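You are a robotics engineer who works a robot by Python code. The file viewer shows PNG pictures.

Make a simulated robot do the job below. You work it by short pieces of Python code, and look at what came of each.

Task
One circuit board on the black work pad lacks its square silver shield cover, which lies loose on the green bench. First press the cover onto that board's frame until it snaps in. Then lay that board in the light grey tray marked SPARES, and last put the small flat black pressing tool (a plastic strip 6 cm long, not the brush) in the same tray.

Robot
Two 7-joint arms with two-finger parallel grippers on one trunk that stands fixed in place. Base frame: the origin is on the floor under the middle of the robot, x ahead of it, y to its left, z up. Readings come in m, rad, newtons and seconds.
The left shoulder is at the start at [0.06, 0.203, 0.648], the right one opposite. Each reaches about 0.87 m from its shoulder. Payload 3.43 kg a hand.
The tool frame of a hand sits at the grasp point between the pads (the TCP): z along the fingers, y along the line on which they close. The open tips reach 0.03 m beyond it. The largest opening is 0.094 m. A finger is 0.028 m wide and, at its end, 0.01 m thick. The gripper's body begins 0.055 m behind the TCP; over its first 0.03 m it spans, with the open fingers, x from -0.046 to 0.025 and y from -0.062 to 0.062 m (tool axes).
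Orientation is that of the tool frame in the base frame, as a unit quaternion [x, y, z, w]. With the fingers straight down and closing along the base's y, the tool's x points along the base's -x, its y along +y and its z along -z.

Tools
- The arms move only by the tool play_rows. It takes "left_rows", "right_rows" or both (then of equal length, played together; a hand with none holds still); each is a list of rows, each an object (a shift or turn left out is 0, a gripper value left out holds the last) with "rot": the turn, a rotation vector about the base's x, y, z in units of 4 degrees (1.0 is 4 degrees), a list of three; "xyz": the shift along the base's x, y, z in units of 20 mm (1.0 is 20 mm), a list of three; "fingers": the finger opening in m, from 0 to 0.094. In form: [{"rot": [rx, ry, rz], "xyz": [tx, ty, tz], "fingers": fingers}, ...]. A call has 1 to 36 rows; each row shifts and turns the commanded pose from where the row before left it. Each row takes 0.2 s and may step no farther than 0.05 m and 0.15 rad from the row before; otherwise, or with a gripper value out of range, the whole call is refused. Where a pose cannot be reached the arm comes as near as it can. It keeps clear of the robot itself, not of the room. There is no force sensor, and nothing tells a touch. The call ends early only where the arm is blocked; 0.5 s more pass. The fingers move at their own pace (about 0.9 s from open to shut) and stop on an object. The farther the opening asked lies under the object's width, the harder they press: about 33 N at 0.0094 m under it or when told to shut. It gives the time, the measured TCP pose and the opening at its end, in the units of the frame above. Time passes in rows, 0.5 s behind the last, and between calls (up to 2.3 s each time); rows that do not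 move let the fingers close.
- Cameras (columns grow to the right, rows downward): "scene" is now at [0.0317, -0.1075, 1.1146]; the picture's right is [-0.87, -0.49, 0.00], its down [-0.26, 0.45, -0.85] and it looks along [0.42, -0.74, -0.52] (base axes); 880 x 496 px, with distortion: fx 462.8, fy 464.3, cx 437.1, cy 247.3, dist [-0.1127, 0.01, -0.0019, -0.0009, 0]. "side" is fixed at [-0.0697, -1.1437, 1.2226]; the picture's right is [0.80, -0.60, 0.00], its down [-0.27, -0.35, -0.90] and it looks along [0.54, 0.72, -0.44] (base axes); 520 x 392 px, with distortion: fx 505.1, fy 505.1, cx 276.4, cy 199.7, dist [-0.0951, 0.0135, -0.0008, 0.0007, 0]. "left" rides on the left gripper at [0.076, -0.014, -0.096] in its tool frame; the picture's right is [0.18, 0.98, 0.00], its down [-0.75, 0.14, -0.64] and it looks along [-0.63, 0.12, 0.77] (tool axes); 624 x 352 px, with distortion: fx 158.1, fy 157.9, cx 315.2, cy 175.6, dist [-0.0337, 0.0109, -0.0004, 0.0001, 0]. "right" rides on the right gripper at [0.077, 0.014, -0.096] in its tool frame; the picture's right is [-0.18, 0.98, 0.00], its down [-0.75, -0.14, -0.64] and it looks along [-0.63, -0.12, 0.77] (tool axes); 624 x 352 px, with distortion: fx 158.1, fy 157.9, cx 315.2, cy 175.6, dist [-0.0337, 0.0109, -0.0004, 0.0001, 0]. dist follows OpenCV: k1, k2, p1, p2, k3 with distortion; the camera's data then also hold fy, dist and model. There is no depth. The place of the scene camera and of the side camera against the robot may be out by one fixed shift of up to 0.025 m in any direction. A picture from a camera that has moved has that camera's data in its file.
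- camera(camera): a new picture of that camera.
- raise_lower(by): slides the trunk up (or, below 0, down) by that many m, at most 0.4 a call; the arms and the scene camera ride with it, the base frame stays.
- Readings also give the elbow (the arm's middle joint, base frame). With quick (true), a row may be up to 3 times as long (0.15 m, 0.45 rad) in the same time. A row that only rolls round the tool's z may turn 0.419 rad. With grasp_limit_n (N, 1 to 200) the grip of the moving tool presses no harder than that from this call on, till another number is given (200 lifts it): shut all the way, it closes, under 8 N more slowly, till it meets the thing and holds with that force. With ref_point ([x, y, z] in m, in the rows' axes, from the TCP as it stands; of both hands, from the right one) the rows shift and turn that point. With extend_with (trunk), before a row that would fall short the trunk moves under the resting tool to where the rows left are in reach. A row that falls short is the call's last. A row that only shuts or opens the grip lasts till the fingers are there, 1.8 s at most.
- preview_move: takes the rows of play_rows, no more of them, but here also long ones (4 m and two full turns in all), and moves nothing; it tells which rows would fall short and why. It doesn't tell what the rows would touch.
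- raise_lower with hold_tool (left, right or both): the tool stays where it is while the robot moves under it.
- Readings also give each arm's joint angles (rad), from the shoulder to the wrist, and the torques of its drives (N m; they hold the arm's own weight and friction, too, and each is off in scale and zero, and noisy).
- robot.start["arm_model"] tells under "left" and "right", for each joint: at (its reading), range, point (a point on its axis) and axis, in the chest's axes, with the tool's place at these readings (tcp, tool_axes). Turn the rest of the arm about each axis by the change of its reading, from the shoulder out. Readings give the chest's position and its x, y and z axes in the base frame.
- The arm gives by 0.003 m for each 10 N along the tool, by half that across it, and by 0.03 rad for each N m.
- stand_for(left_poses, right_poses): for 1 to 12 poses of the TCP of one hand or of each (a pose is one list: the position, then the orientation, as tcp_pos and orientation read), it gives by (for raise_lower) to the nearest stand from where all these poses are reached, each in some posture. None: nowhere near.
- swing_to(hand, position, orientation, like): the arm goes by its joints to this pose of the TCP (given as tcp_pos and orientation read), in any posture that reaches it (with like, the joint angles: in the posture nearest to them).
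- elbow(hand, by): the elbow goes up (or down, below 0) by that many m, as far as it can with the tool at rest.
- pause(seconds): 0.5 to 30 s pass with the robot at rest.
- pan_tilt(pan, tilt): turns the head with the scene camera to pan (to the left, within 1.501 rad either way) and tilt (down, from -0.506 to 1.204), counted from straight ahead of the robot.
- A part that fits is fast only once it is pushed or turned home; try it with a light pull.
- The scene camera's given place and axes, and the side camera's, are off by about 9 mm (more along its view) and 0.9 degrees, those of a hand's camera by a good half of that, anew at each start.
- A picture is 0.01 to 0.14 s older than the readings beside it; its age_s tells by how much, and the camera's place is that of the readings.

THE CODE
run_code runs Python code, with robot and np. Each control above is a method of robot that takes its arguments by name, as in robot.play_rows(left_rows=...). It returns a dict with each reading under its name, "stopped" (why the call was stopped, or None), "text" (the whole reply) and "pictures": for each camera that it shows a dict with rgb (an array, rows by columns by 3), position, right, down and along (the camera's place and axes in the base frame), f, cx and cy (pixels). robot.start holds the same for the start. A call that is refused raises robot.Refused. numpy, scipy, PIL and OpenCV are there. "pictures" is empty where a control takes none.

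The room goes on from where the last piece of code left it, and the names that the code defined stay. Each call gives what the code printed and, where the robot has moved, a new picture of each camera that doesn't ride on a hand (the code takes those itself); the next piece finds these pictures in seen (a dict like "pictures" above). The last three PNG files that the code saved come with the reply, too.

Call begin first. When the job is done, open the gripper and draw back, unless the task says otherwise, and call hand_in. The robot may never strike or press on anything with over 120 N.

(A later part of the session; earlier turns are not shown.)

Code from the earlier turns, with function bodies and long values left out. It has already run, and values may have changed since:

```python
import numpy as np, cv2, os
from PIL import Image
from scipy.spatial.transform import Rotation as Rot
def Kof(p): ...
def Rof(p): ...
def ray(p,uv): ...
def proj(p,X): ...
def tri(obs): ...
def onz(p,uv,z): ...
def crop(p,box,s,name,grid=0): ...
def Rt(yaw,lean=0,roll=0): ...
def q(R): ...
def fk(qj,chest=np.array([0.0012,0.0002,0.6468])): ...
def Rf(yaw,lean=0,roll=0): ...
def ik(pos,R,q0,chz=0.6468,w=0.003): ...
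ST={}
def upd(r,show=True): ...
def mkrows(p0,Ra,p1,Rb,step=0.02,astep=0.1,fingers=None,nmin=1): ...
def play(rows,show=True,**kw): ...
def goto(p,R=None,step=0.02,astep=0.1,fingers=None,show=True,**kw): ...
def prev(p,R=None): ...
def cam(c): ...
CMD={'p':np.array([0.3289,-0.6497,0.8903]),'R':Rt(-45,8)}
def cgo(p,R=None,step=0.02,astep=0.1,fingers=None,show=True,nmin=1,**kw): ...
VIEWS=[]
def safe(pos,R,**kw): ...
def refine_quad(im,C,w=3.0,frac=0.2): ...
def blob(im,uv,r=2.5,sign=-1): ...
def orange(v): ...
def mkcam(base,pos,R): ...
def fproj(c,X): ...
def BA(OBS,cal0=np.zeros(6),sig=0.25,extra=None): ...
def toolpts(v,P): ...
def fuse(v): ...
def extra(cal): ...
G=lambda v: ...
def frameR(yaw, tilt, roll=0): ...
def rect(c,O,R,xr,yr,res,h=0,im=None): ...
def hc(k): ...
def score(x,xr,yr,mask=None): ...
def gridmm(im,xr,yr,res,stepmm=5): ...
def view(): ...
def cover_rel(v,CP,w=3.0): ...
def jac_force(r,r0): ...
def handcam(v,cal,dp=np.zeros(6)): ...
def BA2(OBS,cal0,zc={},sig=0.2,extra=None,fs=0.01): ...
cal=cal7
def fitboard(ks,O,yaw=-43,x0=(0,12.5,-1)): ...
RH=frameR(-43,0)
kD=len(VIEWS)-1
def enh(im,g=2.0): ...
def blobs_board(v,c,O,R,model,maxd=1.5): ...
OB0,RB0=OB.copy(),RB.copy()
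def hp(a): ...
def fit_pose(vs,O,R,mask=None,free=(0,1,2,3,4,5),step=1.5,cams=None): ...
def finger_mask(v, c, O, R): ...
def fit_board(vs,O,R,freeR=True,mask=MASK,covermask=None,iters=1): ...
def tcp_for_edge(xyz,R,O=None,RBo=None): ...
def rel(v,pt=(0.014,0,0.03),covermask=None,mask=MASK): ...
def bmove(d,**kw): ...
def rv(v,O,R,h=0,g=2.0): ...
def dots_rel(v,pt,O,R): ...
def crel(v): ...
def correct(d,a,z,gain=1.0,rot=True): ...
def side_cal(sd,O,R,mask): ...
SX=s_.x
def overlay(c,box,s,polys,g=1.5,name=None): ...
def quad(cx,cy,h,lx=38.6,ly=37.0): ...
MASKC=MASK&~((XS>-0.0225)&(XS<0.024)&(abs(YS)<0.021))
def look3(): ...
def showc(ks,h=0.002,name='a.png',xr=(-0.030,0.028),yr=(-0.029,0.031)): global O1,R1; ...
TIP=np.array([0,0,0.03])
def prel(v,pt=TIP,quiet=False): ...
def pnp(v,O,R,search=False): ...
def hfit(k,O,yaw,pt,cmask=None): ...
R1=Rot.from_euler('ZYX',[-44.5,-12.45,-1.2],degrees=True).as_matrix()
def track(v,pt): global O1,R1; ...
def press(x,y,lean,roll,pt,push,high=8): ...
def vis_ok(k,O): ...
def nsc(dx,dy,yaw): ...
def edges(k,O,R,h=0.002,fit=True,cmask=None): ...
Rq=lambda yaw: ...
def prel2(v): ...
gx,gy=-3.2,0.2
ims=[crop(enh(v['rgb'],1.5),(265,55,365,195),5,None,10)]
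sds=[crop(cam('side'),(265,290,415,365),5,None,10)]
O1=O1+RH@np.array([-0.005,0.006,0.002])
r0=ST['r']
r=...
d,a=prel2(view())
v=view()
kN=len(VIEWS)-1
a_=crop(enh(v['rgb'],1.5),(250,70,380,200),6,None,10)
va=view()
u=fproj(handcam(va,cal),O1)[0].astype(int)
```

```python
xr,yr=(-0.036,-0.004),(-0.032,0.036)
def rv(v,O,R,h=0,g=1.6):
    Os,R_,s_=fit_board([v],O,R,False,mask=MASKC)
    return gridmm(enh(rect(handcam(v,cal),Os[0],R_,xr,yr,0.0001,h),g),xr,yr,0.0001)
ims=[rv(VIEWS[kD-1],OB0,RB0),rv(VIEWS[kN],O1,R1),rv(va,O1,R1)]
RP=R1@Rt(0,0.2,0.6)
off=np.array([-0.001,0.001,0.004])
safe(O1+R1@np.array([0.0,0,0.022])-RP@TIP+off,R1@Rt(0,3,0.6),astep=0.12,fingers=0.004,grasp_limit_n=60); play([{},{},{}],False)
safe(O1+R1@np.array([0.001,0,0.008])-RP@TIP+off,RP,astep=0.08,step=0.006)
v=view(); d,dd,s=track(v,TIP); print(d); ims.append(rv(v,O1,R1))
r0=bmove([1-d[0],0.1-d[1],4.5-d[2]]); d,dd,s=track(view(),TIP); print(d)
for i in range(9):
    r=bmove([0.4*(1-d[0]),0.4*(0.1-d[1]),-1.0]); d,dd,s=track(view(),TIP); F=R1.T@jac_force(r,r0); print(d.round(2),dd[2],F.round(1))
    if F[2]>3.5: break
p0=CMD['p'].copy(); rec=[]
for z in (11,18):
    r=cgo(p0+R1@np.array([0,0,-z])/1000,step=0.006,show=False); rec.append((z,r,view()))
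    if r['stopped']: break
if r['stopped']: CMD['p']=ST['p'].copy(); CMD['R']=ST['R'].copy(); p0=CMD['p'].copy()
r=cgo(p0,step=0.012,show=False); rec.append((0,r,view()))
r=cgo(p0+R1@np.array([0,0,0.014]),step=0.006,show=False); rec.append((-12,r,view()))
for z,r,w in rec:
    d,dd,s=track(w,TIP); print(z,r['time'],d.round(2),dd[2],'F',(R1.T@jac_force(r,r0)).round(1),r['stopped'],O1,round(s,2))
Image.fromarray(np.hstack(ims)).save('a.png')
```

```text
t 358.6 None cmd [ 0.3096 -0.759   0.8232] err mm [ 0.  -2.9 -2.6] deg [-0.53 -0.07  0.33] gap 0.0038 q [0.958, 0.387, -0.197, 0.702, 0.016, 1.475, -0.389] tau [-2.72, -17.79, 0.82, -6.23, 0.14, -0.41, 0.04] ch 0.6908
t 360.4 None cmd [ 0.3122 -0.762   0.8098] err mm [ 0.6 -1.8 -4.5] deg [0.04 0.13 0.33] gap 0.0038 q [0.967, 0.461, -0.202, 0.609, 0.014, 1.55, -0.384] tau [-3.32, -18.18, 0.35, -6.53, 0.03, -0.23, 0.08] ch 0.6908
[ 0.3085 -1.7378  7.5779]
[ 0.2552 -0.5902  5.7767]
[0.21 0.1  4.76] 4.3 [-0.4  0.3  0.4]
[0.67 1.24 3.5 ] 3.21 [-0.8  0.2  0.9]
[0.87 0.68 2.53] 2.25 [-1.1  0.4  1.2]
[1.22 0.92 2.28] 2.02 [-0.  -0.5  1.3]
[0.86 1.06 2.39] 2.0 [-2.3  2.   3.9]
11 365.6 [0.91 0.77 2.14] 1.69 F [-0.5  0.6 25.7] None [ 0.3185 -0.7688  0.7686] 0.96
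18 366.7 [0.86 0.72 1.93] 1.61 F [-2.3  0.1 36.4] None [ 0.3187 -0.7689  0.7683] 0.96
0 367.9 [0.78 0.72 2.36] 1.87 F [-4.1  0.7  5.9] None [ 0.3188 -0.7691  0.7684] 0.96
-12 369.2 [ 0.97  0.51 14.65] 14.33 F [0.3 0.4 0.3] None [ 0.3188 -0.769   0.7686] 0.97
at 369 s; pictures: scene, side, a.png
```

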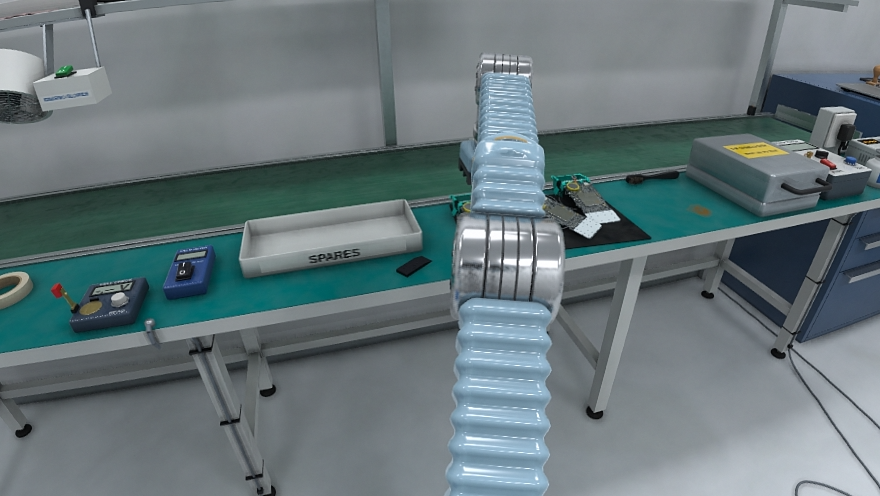

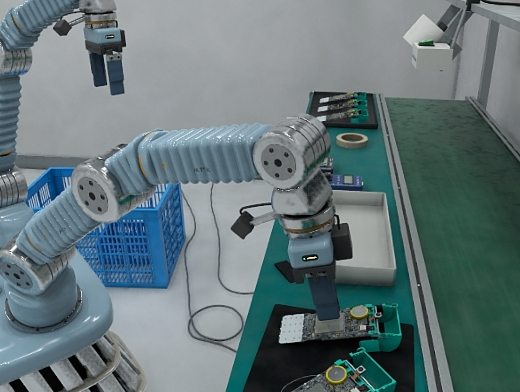

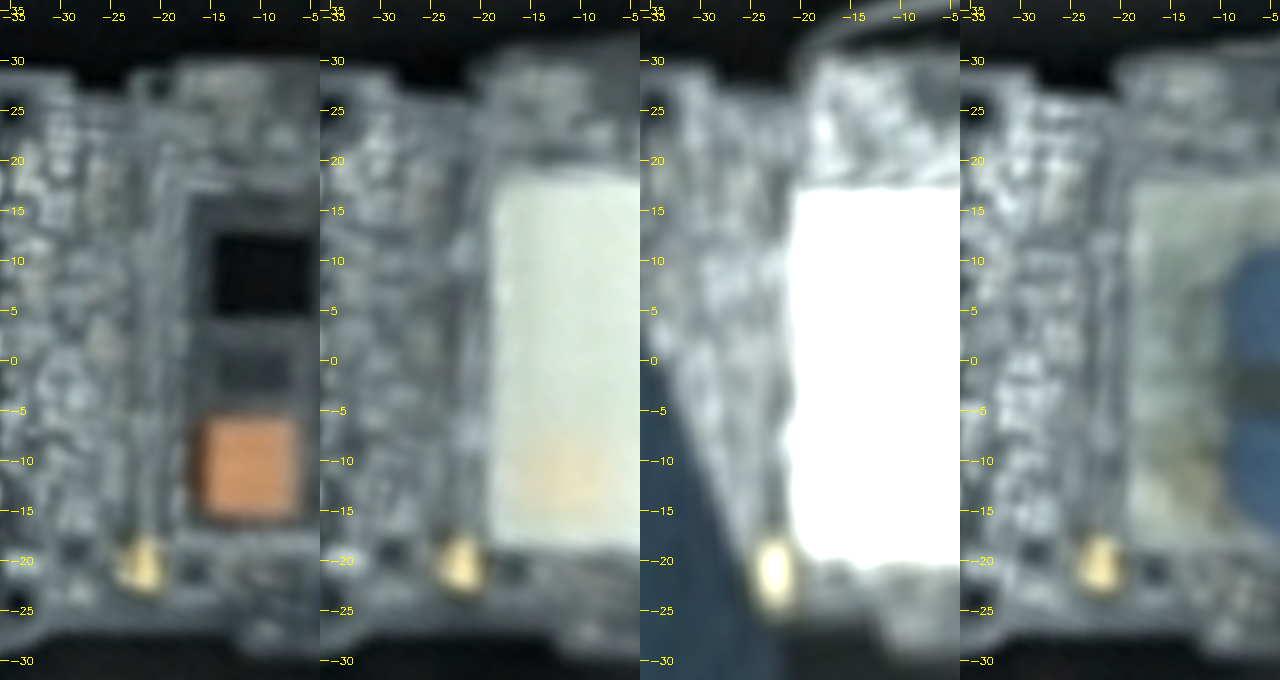

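```python
RT=frameR(-45,0); OT=np.array([0.51,-0.59,0.786])
xr,yr=(-0.10,0.10),(-0.17,0.17)
ims=[gridmm(rect(handcam(VIEWS[k],cal),OT,RT,xr,yr,0.0005),xr,yr,0.0005,20) for k in (0,7,34,35)]
sd=dict(seen['side']); sd['position']=sd['position']+(SX[0]*sd['right']+SX[1]*sd['down'])/1000
ims.append(gridmm(rect(sd,OT,RT,xr,yr,0.0005),xr,yr,0.0005,20))
Image.fromarray(np.hstack(ims)).save('a.png')
```

```text
at 369 s; pictures: a.png
```

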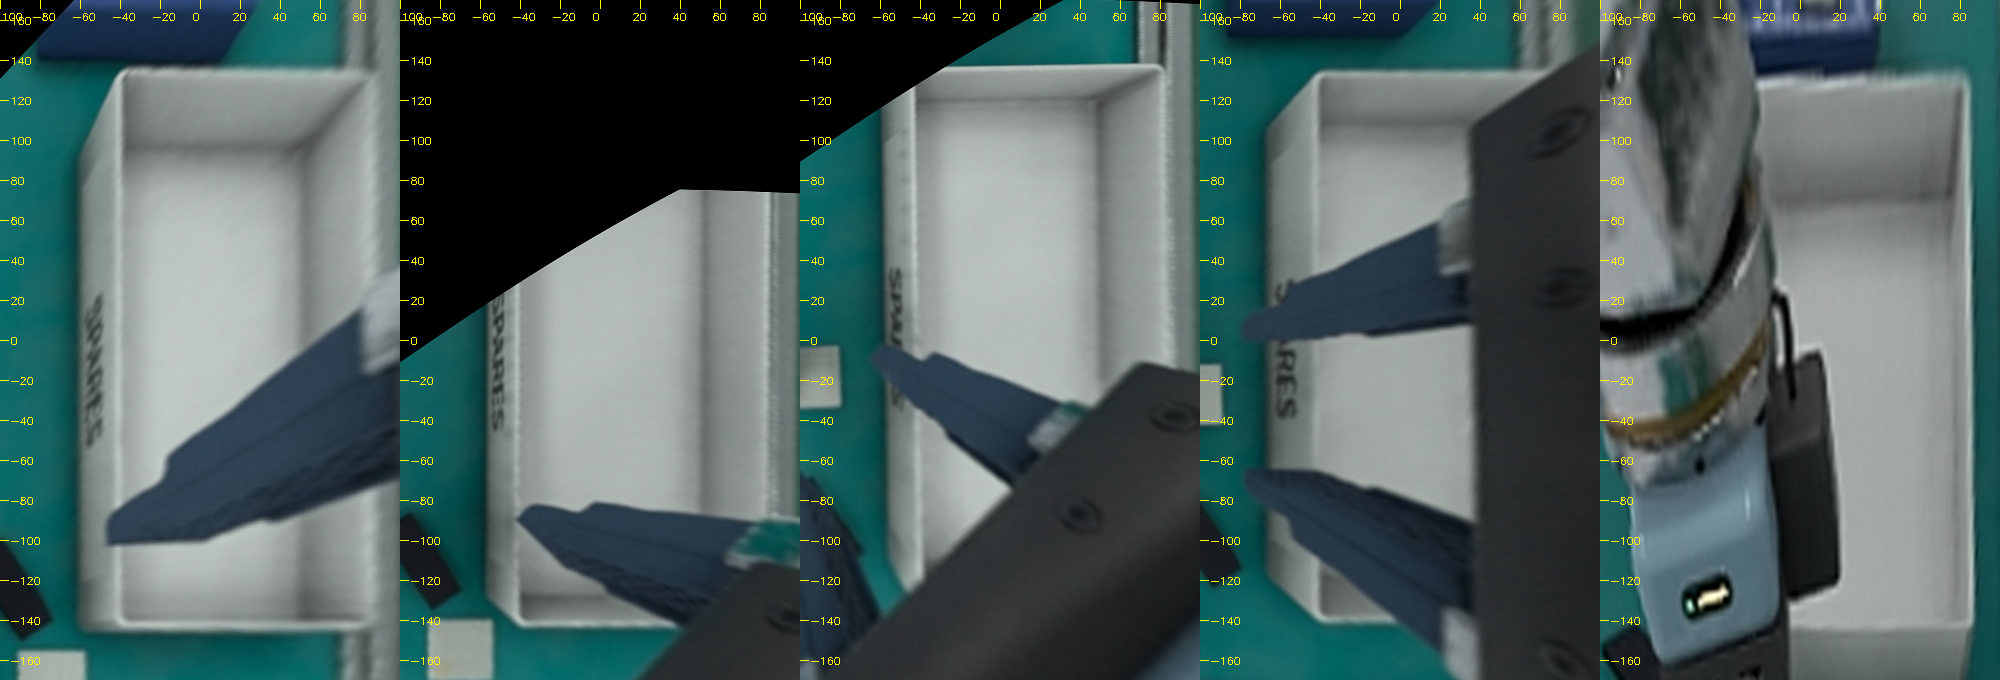

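```python
GR=Rt(0,15,0.6); GT=np.array([0.019,0,-0.009])   # hand in board frame: orientation, tip centre
def hand_for(Ob,Rb): return Ob+Rb@GT-(Rb@GR)@TIP, Rb@GR
def tray_pose(up,roll,yaw=35,x=0.016,y=0.05):
    Rb=Rot.from_rotvec(np.radians(roll)*RT[:,1]*-1).as_matrix()@Rot.from_euler('ZYX',[yaw,-12.45,-1.1],degrees=True).as_matrix()
    g=OT+RT@np.array([x,y,0]); g[2]=0.7685+0.0041-0.0088+up
    return g-Rb@GT,Rb
qq=np.array(ST['r']['right_joint angles'])
pgb,Rgb=hand_for(O1,R1)
path=[(pgb,Rgb),(pgb+[0,0,0.055],Rgb)]
Rm=Rot.from_euler('ZYX',[-20,-12.45,-1.1],degrees=True).as_matrix()
path.append(hand_for(np.array([0.39,-0.66,0.7685+0.06]),Rm))
for up,roll in ((0.06,11),(0.045,9),(0.025,6),(0.01,3),(0,1),(0,0)):
    path.append(hand_for(*tray_pose(up,roll)))
for P,R in path:
    qq,e,er=ik(P,R,qq,0.6908,w=0.0003); print(P,R[:,2].round(2),qq.round(2),round(e,4))
bmove([0,0,10],fingers=0.072)
off=np.array([-0.0005,0.0015,0.0035])
safe(pgb-Rgb[:,2]*0.035+off,Rgb,step=0.01); play([{}],False)
v=view(); d,dd,s=track(v,TIP); print(d)
crop(enh(v['rgb'],1.3),(220,50,420,200),6,'a.png',10);
```

```text
[ 0.3237 -0.7735  0.7905] [ 0.32 -0.33 -0.89] [ 0.96  0.28 -0.19  1.04  0.09  1.06 -0.43] 0.0
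[ 0.3237 -0.7735  0.8455] [ 0.32 -0.33 -0.89] [ 0.96  0.32 -0.18  0.8   0.08  1.26 -0.41] 0.0
[ 0.3963 -0.6622  0.8504] [ 0.43 -0.17 -0.89] [ 0.8   0.15 -0.07  1.11  0.04  1.2  -0.6 ] 0.0
[ 0.5416 -0.5701  0.8494] [ 0.5   0.14 -0.85] [ 0.63  0.44  0.06  0.75  0.12  1.42 -1.32] 0.0
[ 0.5423 -0.5708  0.8347] [ 0.48  0.16 -0.86] [ 0.64  0.46  0.06  0.75  0.12  1.43 -1.32] 0.0
[ 0.5432 -0.5717  0.815 ] [ 0.45  0.19 -0.87] [ 0.65  0.49  0.06  0.74  0.13  1.45 -1.31] 0.0
[ 0.5442 -0.5727  0.8002] [ 0.41  0.23 -0.88] [ 0.66  0.54  0.06  0.7   0.13  1.5  -1.3 ] 0.0
[ 0.5449 -0.5734  0.7904] [ 0.39  0.25 -0.89] [ 0.66  0.57  0.06  0.67  0.14  1.53 -1.29] 0.0
[ 0.5452 -0.5737  0.7904] [ 0.38  0.26 -0.89] [ 0.66  0.6   0.06  0.62  0.14  1.57 -1.28] 0.0
t 371.1 None cmd [ 0.3118 -0.7605  0.8251] err mm [ 0.1  1.  -4.7] deg [-0.16 -0.08 -0.05] gap 0.0721 q [0.953, 0.208, -0.182, 1.054, 0.068, 1.112, -0.421] tau [-2.11, -15.88, 1.47, -6.89, 0.32, -0.57, 0.0] ch 0.691
[ 8.2655  0.9856 24.521 ]
at 371 s; pictures: scene, side, a.png
```

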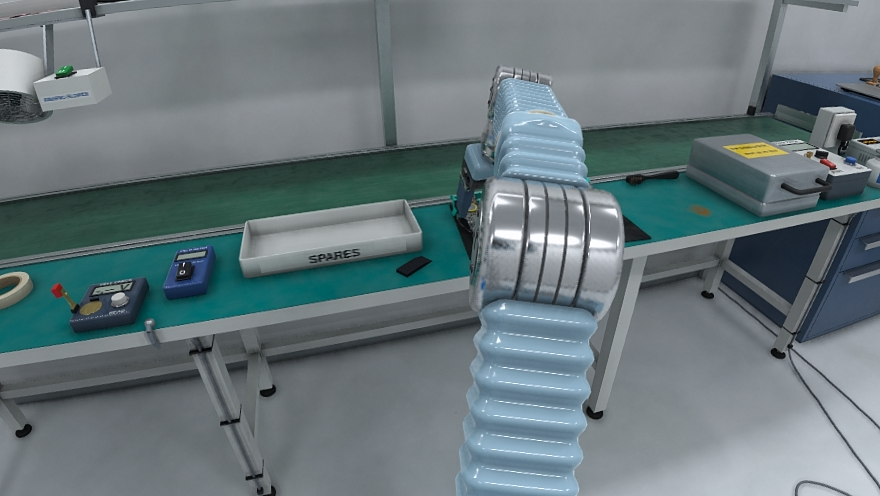

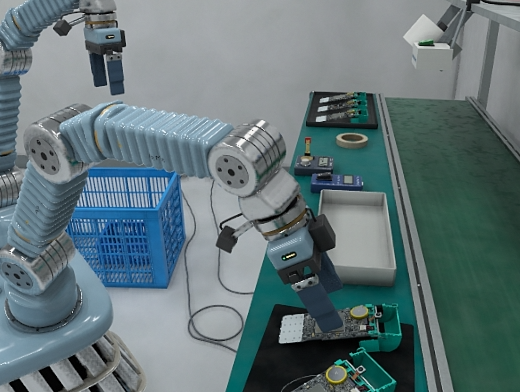

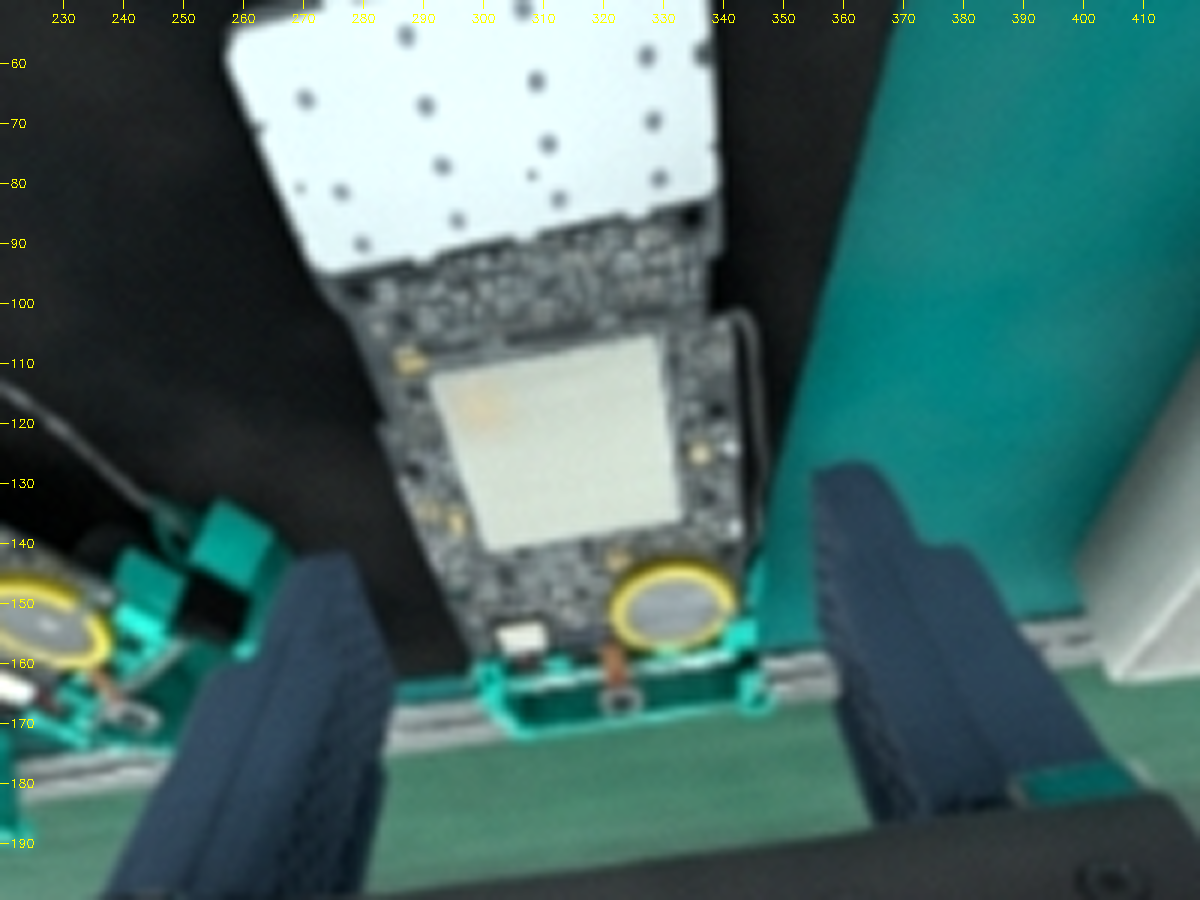

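```python
sd=dict(cam('side')); sd['position']=sd['position']+(SX[0]*sd['right']+SX[1]*sd['down'])/1000
for z in (0.78,0.79): print('neighbour corner in board frame',((onz(sd,(361,347.5),z)-O1)@R1*1000).round(0),((onz(sd,(350,353),z)-O1)@R1*1000).round(0))
play([{'fingers':0.078}],False)
def tgt(back): return (GT-GR[:,2]*back)*1000+[0,2,0]
r0=bmove(tgt(0.018)-d,step=0.006); d,dd,s=track(view(),TIP); print(d,tgt(0.018))
r=bmove(tgt(0.008)-d,step=0.004); d,dd,s=track(view(),TIP); print(d,(R1.T@jac_force(r,r0)).round(1))
r=bmove(tgt(0.0)-d,step=0.004); v=view(); d,dd,s=track(v,TIP); print(d,(R1.T@jac_force(r,r0)).round(1))
crop(enh(v['rgb'],1.3),(220,50,420,200),6,'a.png',10);
crop(cam('side'),(260,255,420,392),7,'b.png',10);
```

```text
neighbour corner in board frame [ 42. -56.   1.] [ 29. -67.   4.]
neighbour corner in board frame [ 43. -67.  11.] [ 30. -78.  14.]
[15.2835 -0.3042  9.2948] [14.3415  1.8115  8.3857]
[16.7847  2.6223 -0.7591] [-1.7  0.9  0.6]
[19.2654  3.155  -9.5518] [-0.8  0.4 -0.2]
at 375 s; pictures: scene, side, a.png, b.png
```

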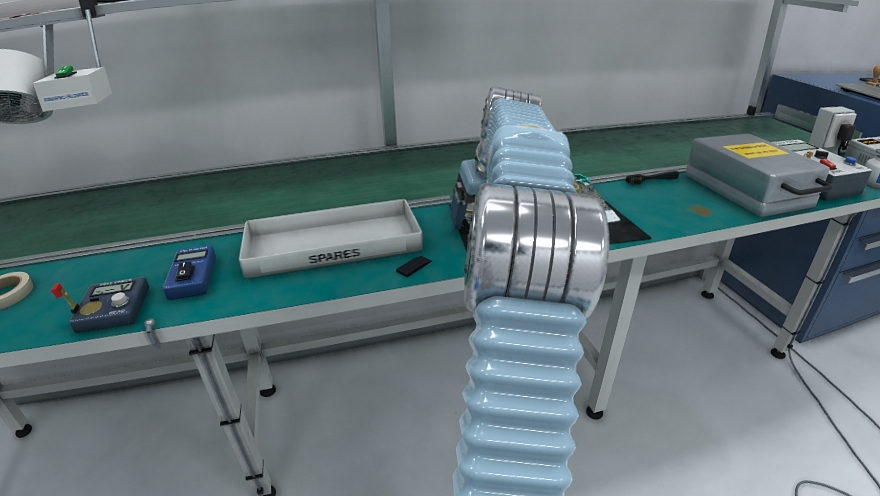

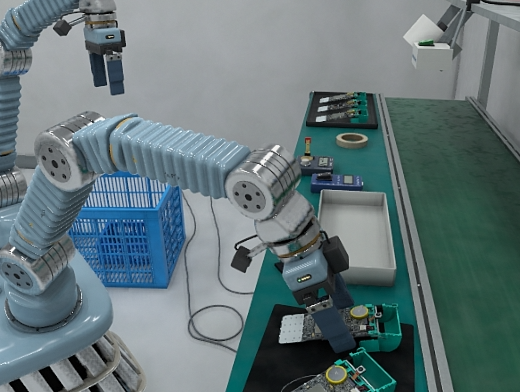

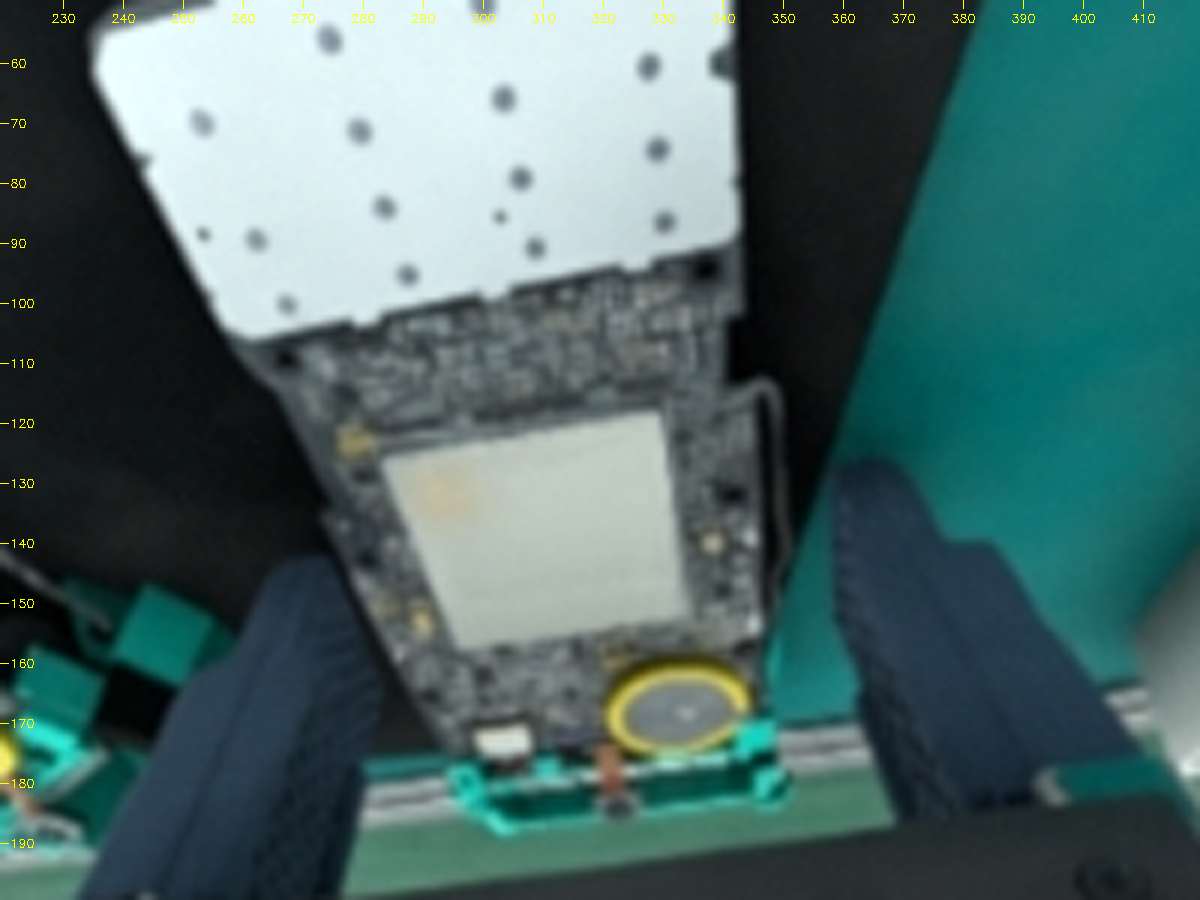

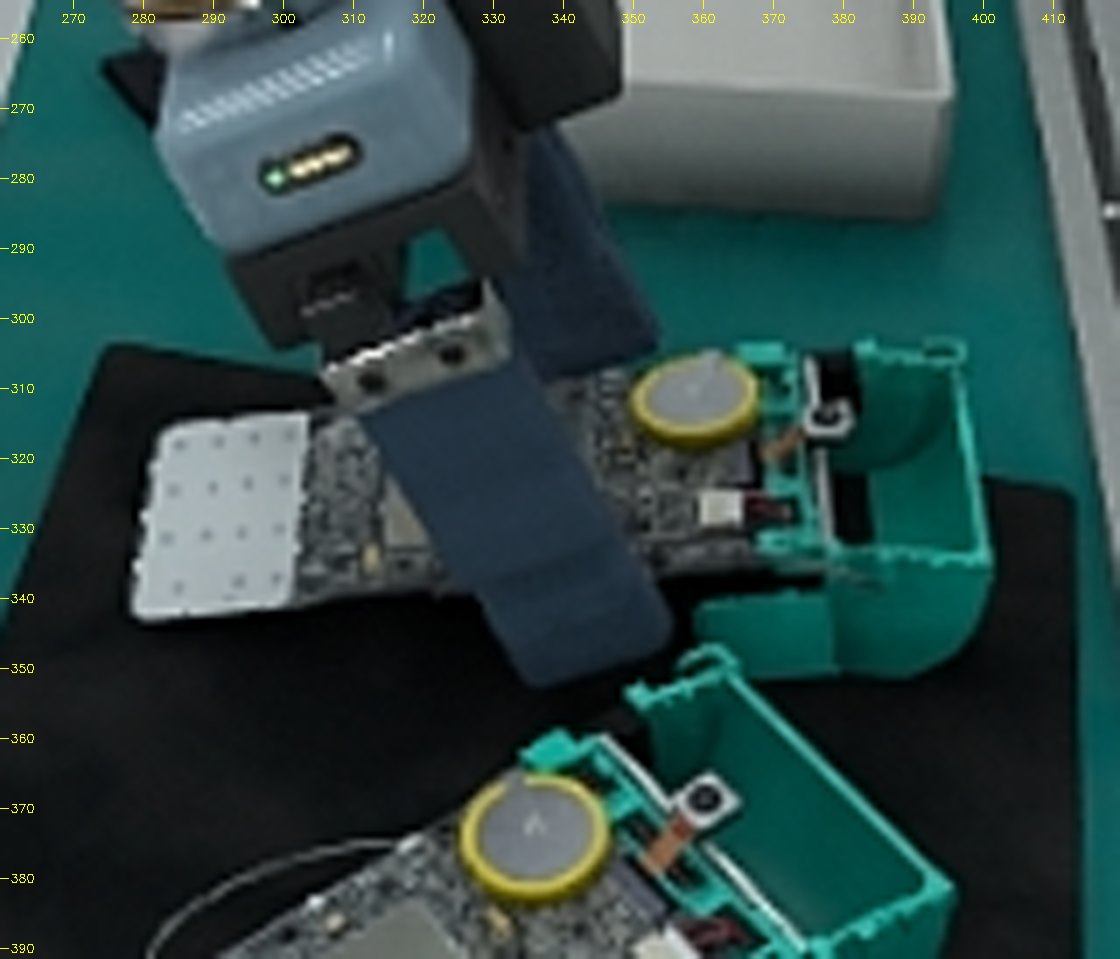

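```python
bmove([-0.5,-2.7,0.5]); d,dd,s=track(view(),TIP); print(d)
play([{'fingers':0.072},{'fingers':0.068},{'fingers':0.064}],grasp_limit_n=20)
v=view(); print(track(v,TIP)); a=crop(enh(v['rgb'],1.3),(230,30,410,200),4.5,None,10)
play([{'fingers':0.045},{},{}],grasp_limit_n=20)
v=view(); print(track(v,TIP))
r=cgo(CMD['p']+[0,0,0.008],nmin=4); print(jac_force(r,r0))
v=view(); b=crop(enh(v['rgb'],1.3),(230,30,410,200),4.5,None,10)
Image.fromarray(np.hstack([a,b])).save('a.png')
crop(cam('side'),(260,255,420,392),7,'b.png',10);
```

```text
[19.1453  1.1738 -9.7802]
t 376.5 stop None p [ 0.3241 -0.774   0.7891] z [ 0.3243 -0.3292 -0.8868] y [ 0.6942  0.7197 -0.0134] gap 0.064 
   q [0.963, 0.269, -0.183, 1.049, 0.084, 1.059, -0.429] tau [-2.52, -16.26, 0.96, -7.2, 0.18, -0.48, 0.08] chz 0.691
(array([19.0917, -0.1868, -9.8715]), array([ 19.09,  -0.07, -10.37]), np.float64(0.931462329492066))
t 377.9 stop None p [ 0.3239 -0.7741  0.7891] z [ 0.3243 -0.3292 -0.8868] y [ 0.6942  0.7197 -0.0134] gap 0.059 
   q [0.962, 0.269, -0.183, 1.049, 0.082, 1.058, -0.429] tau [-2.35, -17.2, 0.86, -6.85, 0.21, -0.65, -0.02] chz 0.691
(array([19.2386,  0.1482, -9.9989]), array([ 19.16,   0.2 , -10.33]), np.float64(0.9381394187289918))
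t 379.2 None cmd [ 0.3231 -0.7728  0.8015] err mm [-0.3  1.4 -3.4] deg [-0.18 -0.07  0.06] gap 0.059 q [0.958, 0.264, -0.183, 1.035, 0.079, 1.077, -0.424] tau [-2.23, -16.63, 1.03, -7.61, 0.33, -0.64, 0.01] ch 0.691
[-0.5787  2.0799 -0.6746]
at 379 s; pictures: scene, side, a.png, b.png
```

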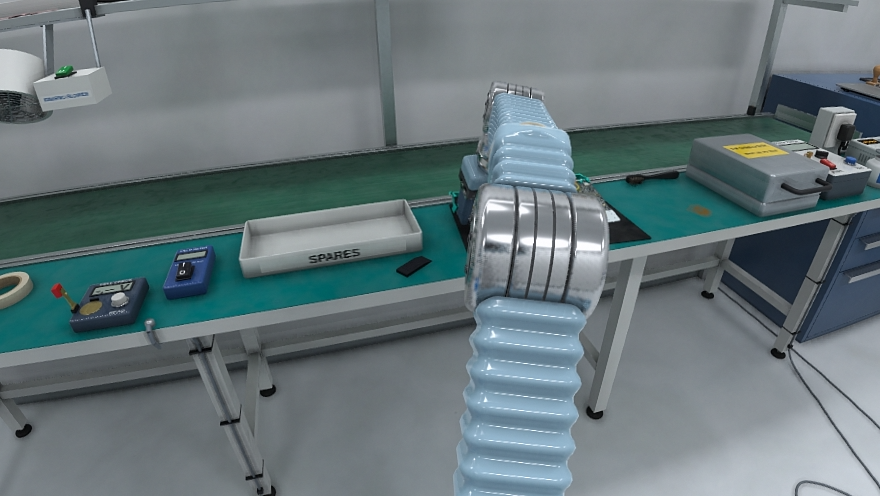

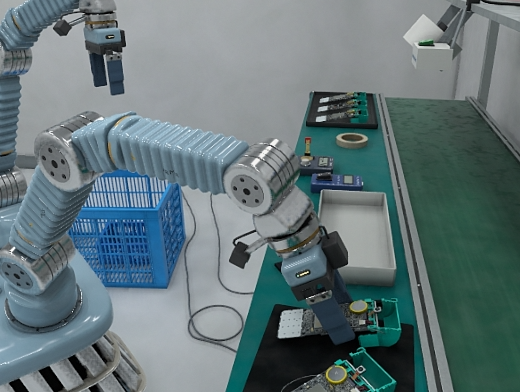

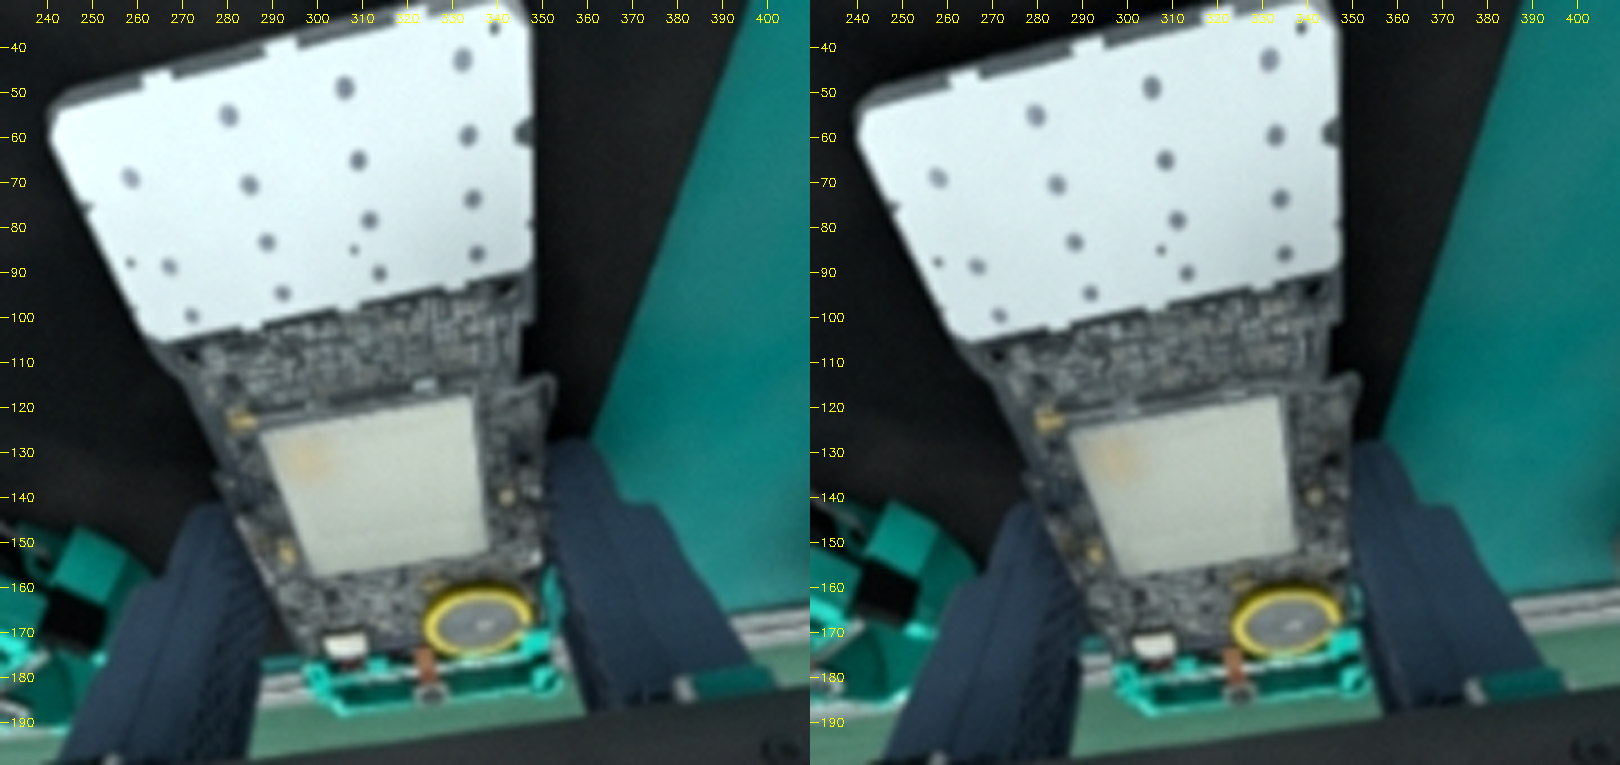

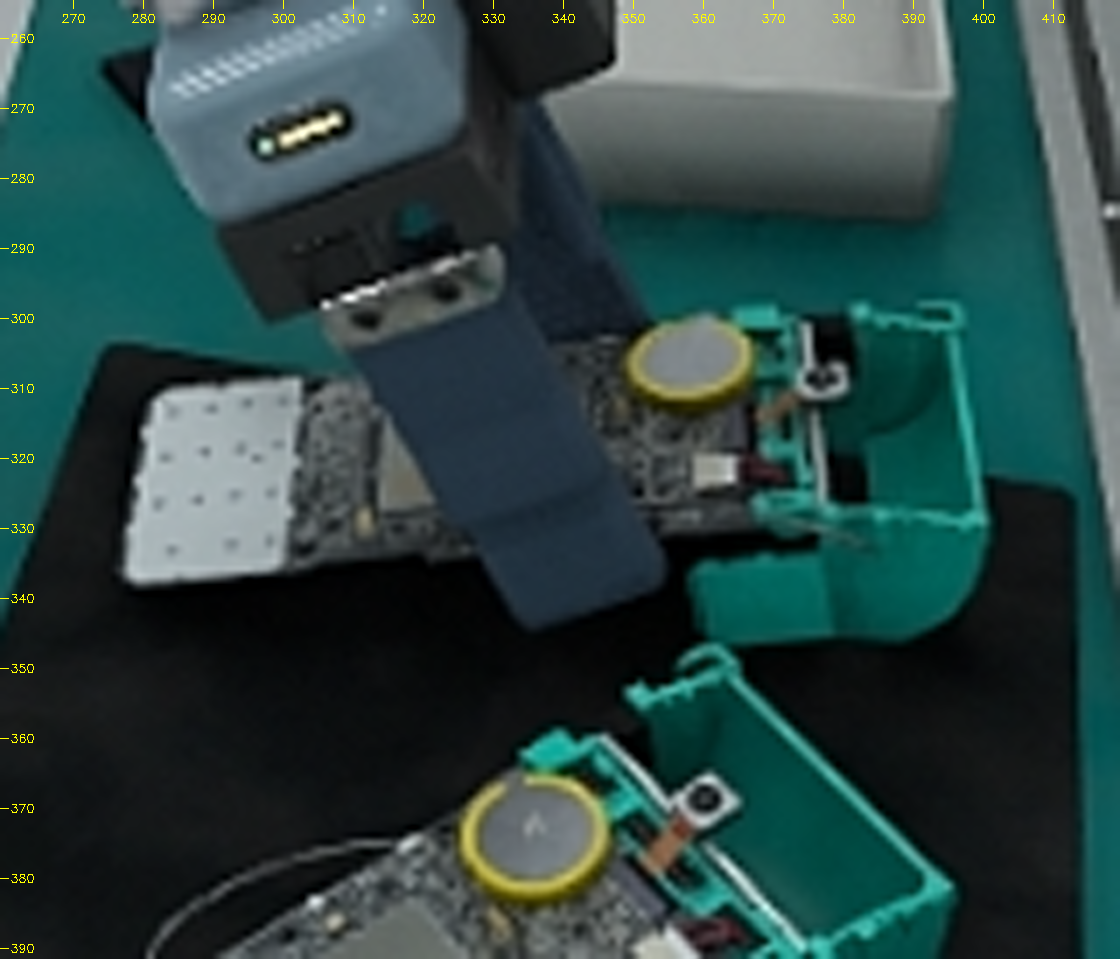

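```python
off=np.array([0,-0.001,0.0035])
cgo(CMD['p']+[-0.004,0.008,0.055],step=0.012)
P,R=hand_for(np.array([0.39,-0.66,0.7685+0.065]),Rm); safe(P+off,R,step=0.02,astep=0.07)
P,R=hand_for(*tray_pose(0.06,10)); safe(P+off,R,step=0.015,astep=0.07)
v=view()
crop(v,(100,0,540,230),3,'a.png',20);
```

```text
t 380.6 None cmd [ 0.3191 -0.7648  0.8565] err mm [-1.7  0.2 -3.5] deg [-0.18 -0.07  0.06] gap 0.059 q [0.944, 0.264, -0.188, 0.859, 0.066, 1.251, -0.4] tau [-2.25, -16.25, 1.15, -7.18, 0.37, -0.61, 0.0] ch 0.691
t 382.4 None cmd [ 0.3963 -0.6632  0.8589] err mm [-0.2 -0.2 -4.2] deg [-0.32  0.04  0.19] gap 0.059 q [0.794, 0.14, -0.07, 1.101, 0.037, 1.215, -0.602] tau [-2.79, -13.99, 2.26, -6.85, 0.46, -0.51, 0.0] ch 0.691
t 385.8 None cmd [ 0.542  -0.5715  0.8531] err mm [-0.8  0.1 -3.4] deg [ 0.1  -0.49 -0.05] gap 0.059 q [0.665, 0.44, 0.134, 0.742, 0.077, 1.431, -1.299] tau [-4.84, -17.27, 2.48, -6.39, 0.54, -0.45, -0.02] ch 0.691
at 386 s; pictures: scene, side, a.png
```

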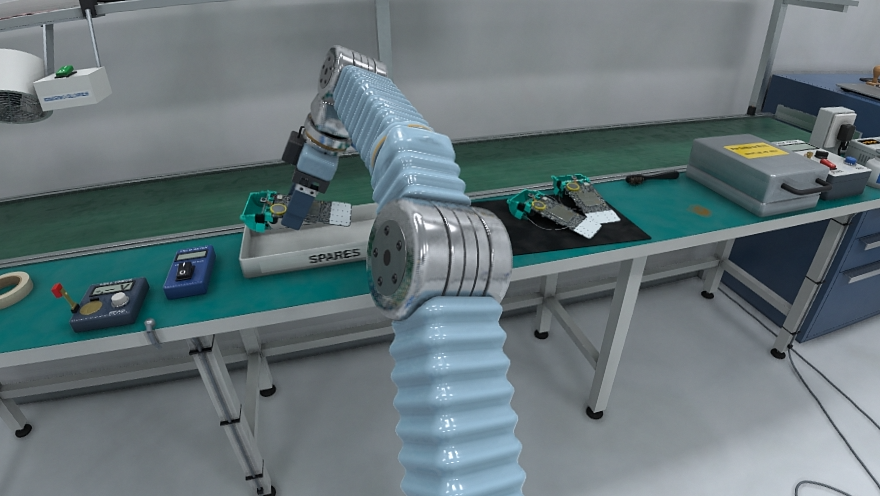

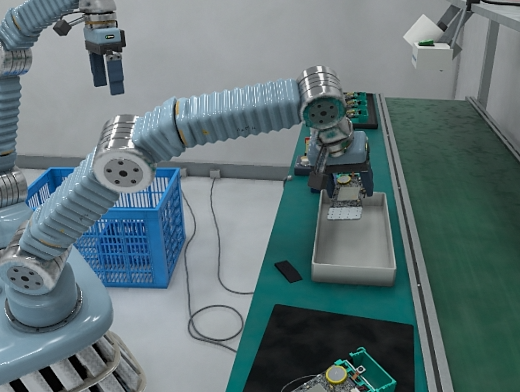

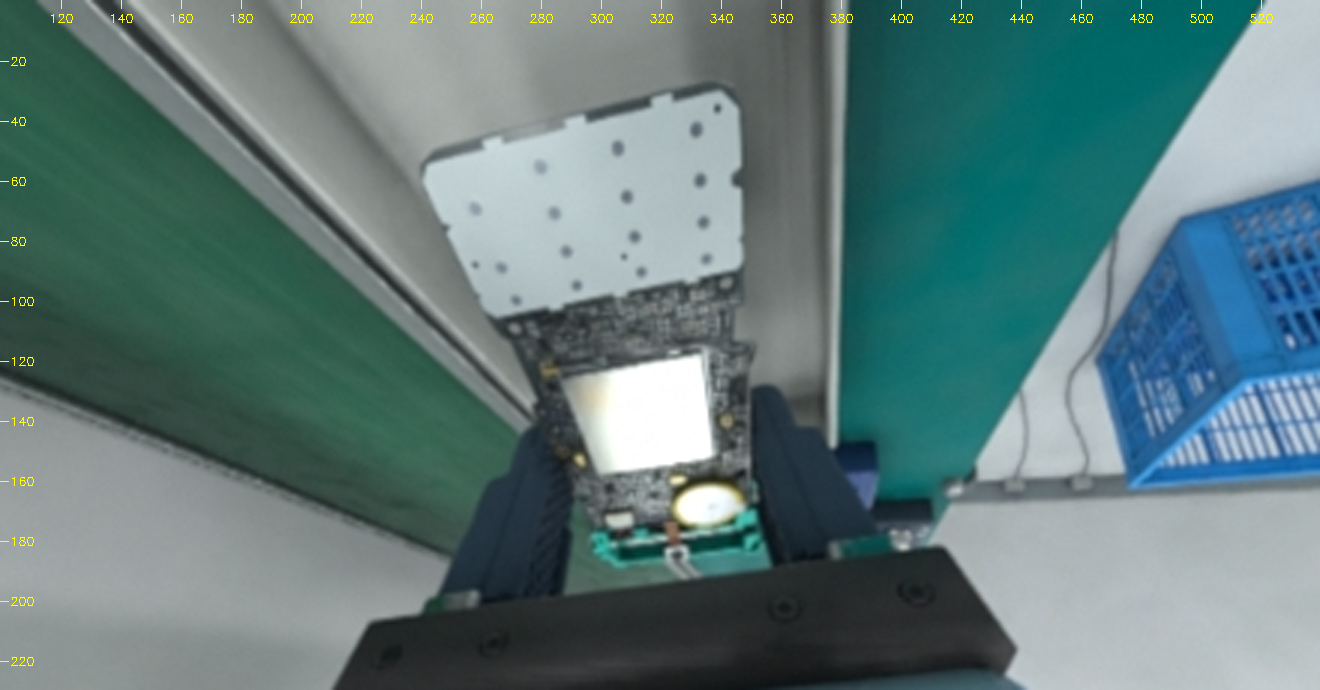

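```python
Ob,Rb=tray_pose(0,0,yaw=37,x=0.019,y=0.042)
print(((Ob+np.array([[85,33,5],[85,-33,5],[-69,30,0],[-69,-30,0]])/1000@Rb.T-OT)@RT*1000).round(0))
for up,roll in ((0.045,8),(0.025,5.5),(0.012,3)):
    P,R=hand_for(*tray_pose(up,roll,yaw=37,x=0.019,y=0.042)); ok=safe(P+off,R,step=0.007,astep=0.04)
    if up==0.045: r0=ST['r']
    print(jac_force(ST['r'],r0).round(1))
    if not ok: break
v=view()
crop(v,(100,0,540,230),3,'a.png',20);
crop(cam('scene'),(220,150,440,290),5,'b.png',20);
```

```text
[[ -5. 108.   5.]
 [ 60.  98.   6.]
 [-23. -41. -33.]
 [ 36. -49. -32.]]
t 387.0 None cmd [ 0.5393 -0.5803  0.8384] err mm [-2.3  0.4 -4.8] deg [-0.24 -0.07 -0.02] gap 0.059 q [0.688, 0.496, 0.136, 0.667, 0.084, 1.504, -1.339] tau [-4.42, -18.3, 2.28, -6.24, 0.64, -0.41, 0.06] ch 0.691
[-0. -0. -0.]
t 388.3 None cmd [ 0.5401 -0.5811  0.8186] err mm [ 0.4  0.1 -5.5] deg [-0.03 -0.03  0.08] gap 0.059 q [0.696, 0.534, 0.136, 0.654, 0.093, 1.52, -1.333] tau [-5.25, -19.0, 2.45, -6.33, 0.64, -0.36, 0.04] ch 0.6912
[ 0.2 -1.1 -1.1]
t 389.2 None cmd [ 0.541  -0.5819  0.8058] err mm [-0.5  0.7 -6. ] deg [-0.1  -0.21  0.08] gap 0.059 q [0.7, 0.569, 0.133, 0.621, 0.094, 1.559, -1.323] tau [-4.88, -19.4, 2.65, -6.22, 0.77, -0.36, 0.0] ch 0.6912
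[ 1.  -1.2 -1.4]
at 389 s; pictures: scene, side, a.png, b.png
```

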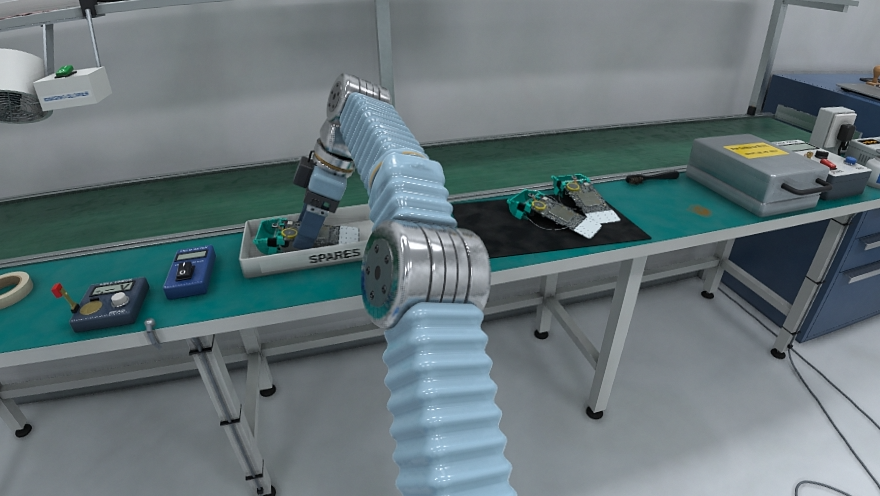

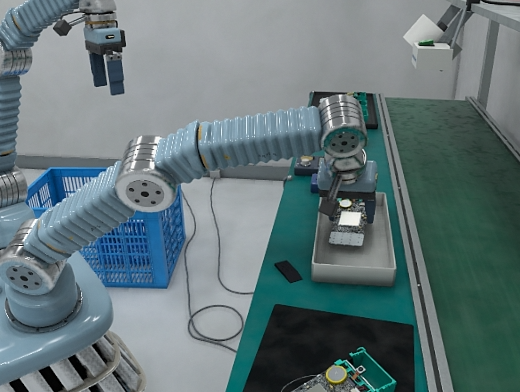

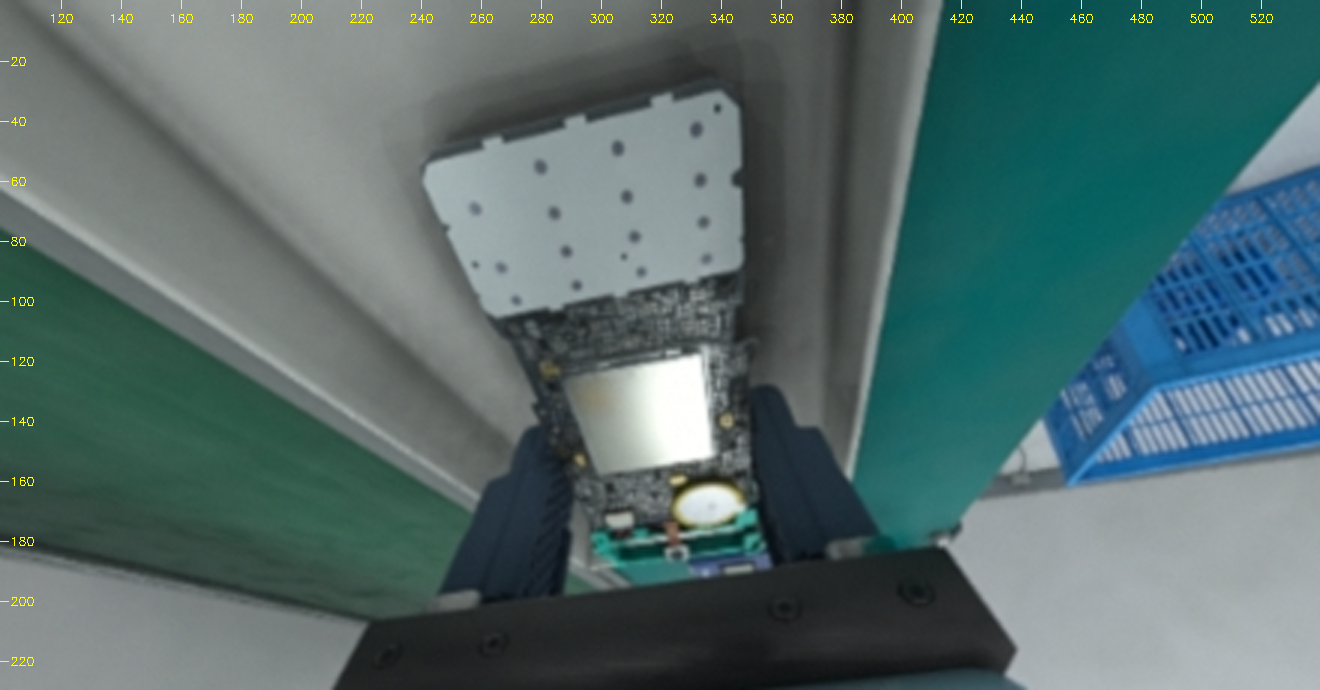

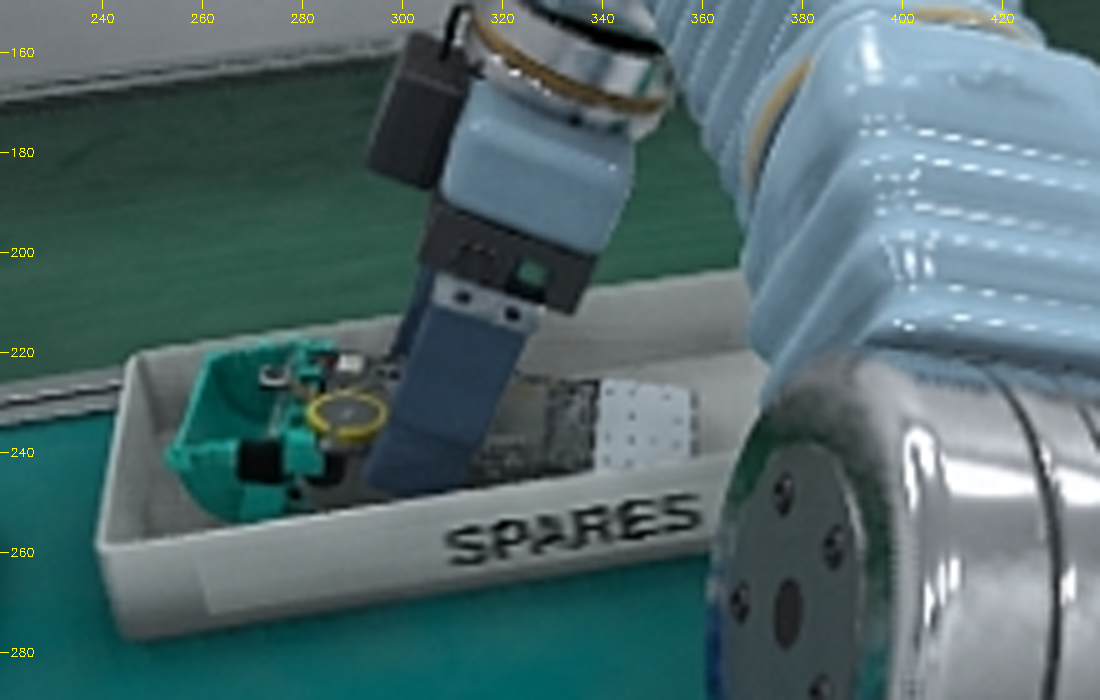

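```python
off=np.array([0,-0.0005,0.0055])
P,R=hand_for(*tray_pose(0.006,0.5,yaw=37,x=0.019,y=0.042)); ok=safe(P+off,R,step=0.004,astep=0.03); r0=ST['r']
for i in range(12):
    r=cgo(CMD['p']+[0,0,-0.001],show=False); F=jac_force(r,r0); print(ST['p'],F.round(1),r['right_finger_gap'],r['stopped'])
    if F[2]>2.8 or r['stopped']: break
v=view()
crop(v,(200,0,440,210),4,'a.png',20);
```

```text
t 390.3 None cmd [ 0.5418 -0.5822  0.8019] err mm [-1.7  0.2 -4.3] deg [-0.08 -0.23  0.01] gap 0.059 q [0.693, 0.634, 0.131, 0.504, 0.094, 1.649, -1.3] tau [-5.11, -19.0, 2.29, -6.3, 0.67, -0.16, 0.03] ch 0.6912
[ 0.5427 -0.5811  0.7969] [ 0.9 -0.6 -0.6] 0.059 None
[ 0.5432 -0.5814  0.7969] [-0.1 -0.3 -0.4] 0.059 None
[ 0.5413 -0.5828  0.7953] [ 1.3 -0.4 -0.8] 0.059 None
[ 0.5408 -0.5838  0.7949] [ 0.9 -0.9 -0.6] 0.059 None
[ 0.5409 -0.5826  0.7926] [ 1.1 -0.4 -0.5] 0.059 None
[ 0.5405 -0.583   0.7911] [-0.3 -0.2 -0.3] 0.059 None
[ 0.5415 -0.5822  0.7914] [ 0.7 -0.5 -0.6] 0.059 None
[ 0.5416 -0.5822  0.7913] [-0.1 -0.2  2.8] 0.059 None
[ 0.5415 -0.5821  0.7913] [ 1.7 -1.3  5.2] 0.059 None
at 395 s; pictures: scene, side, a.png
```

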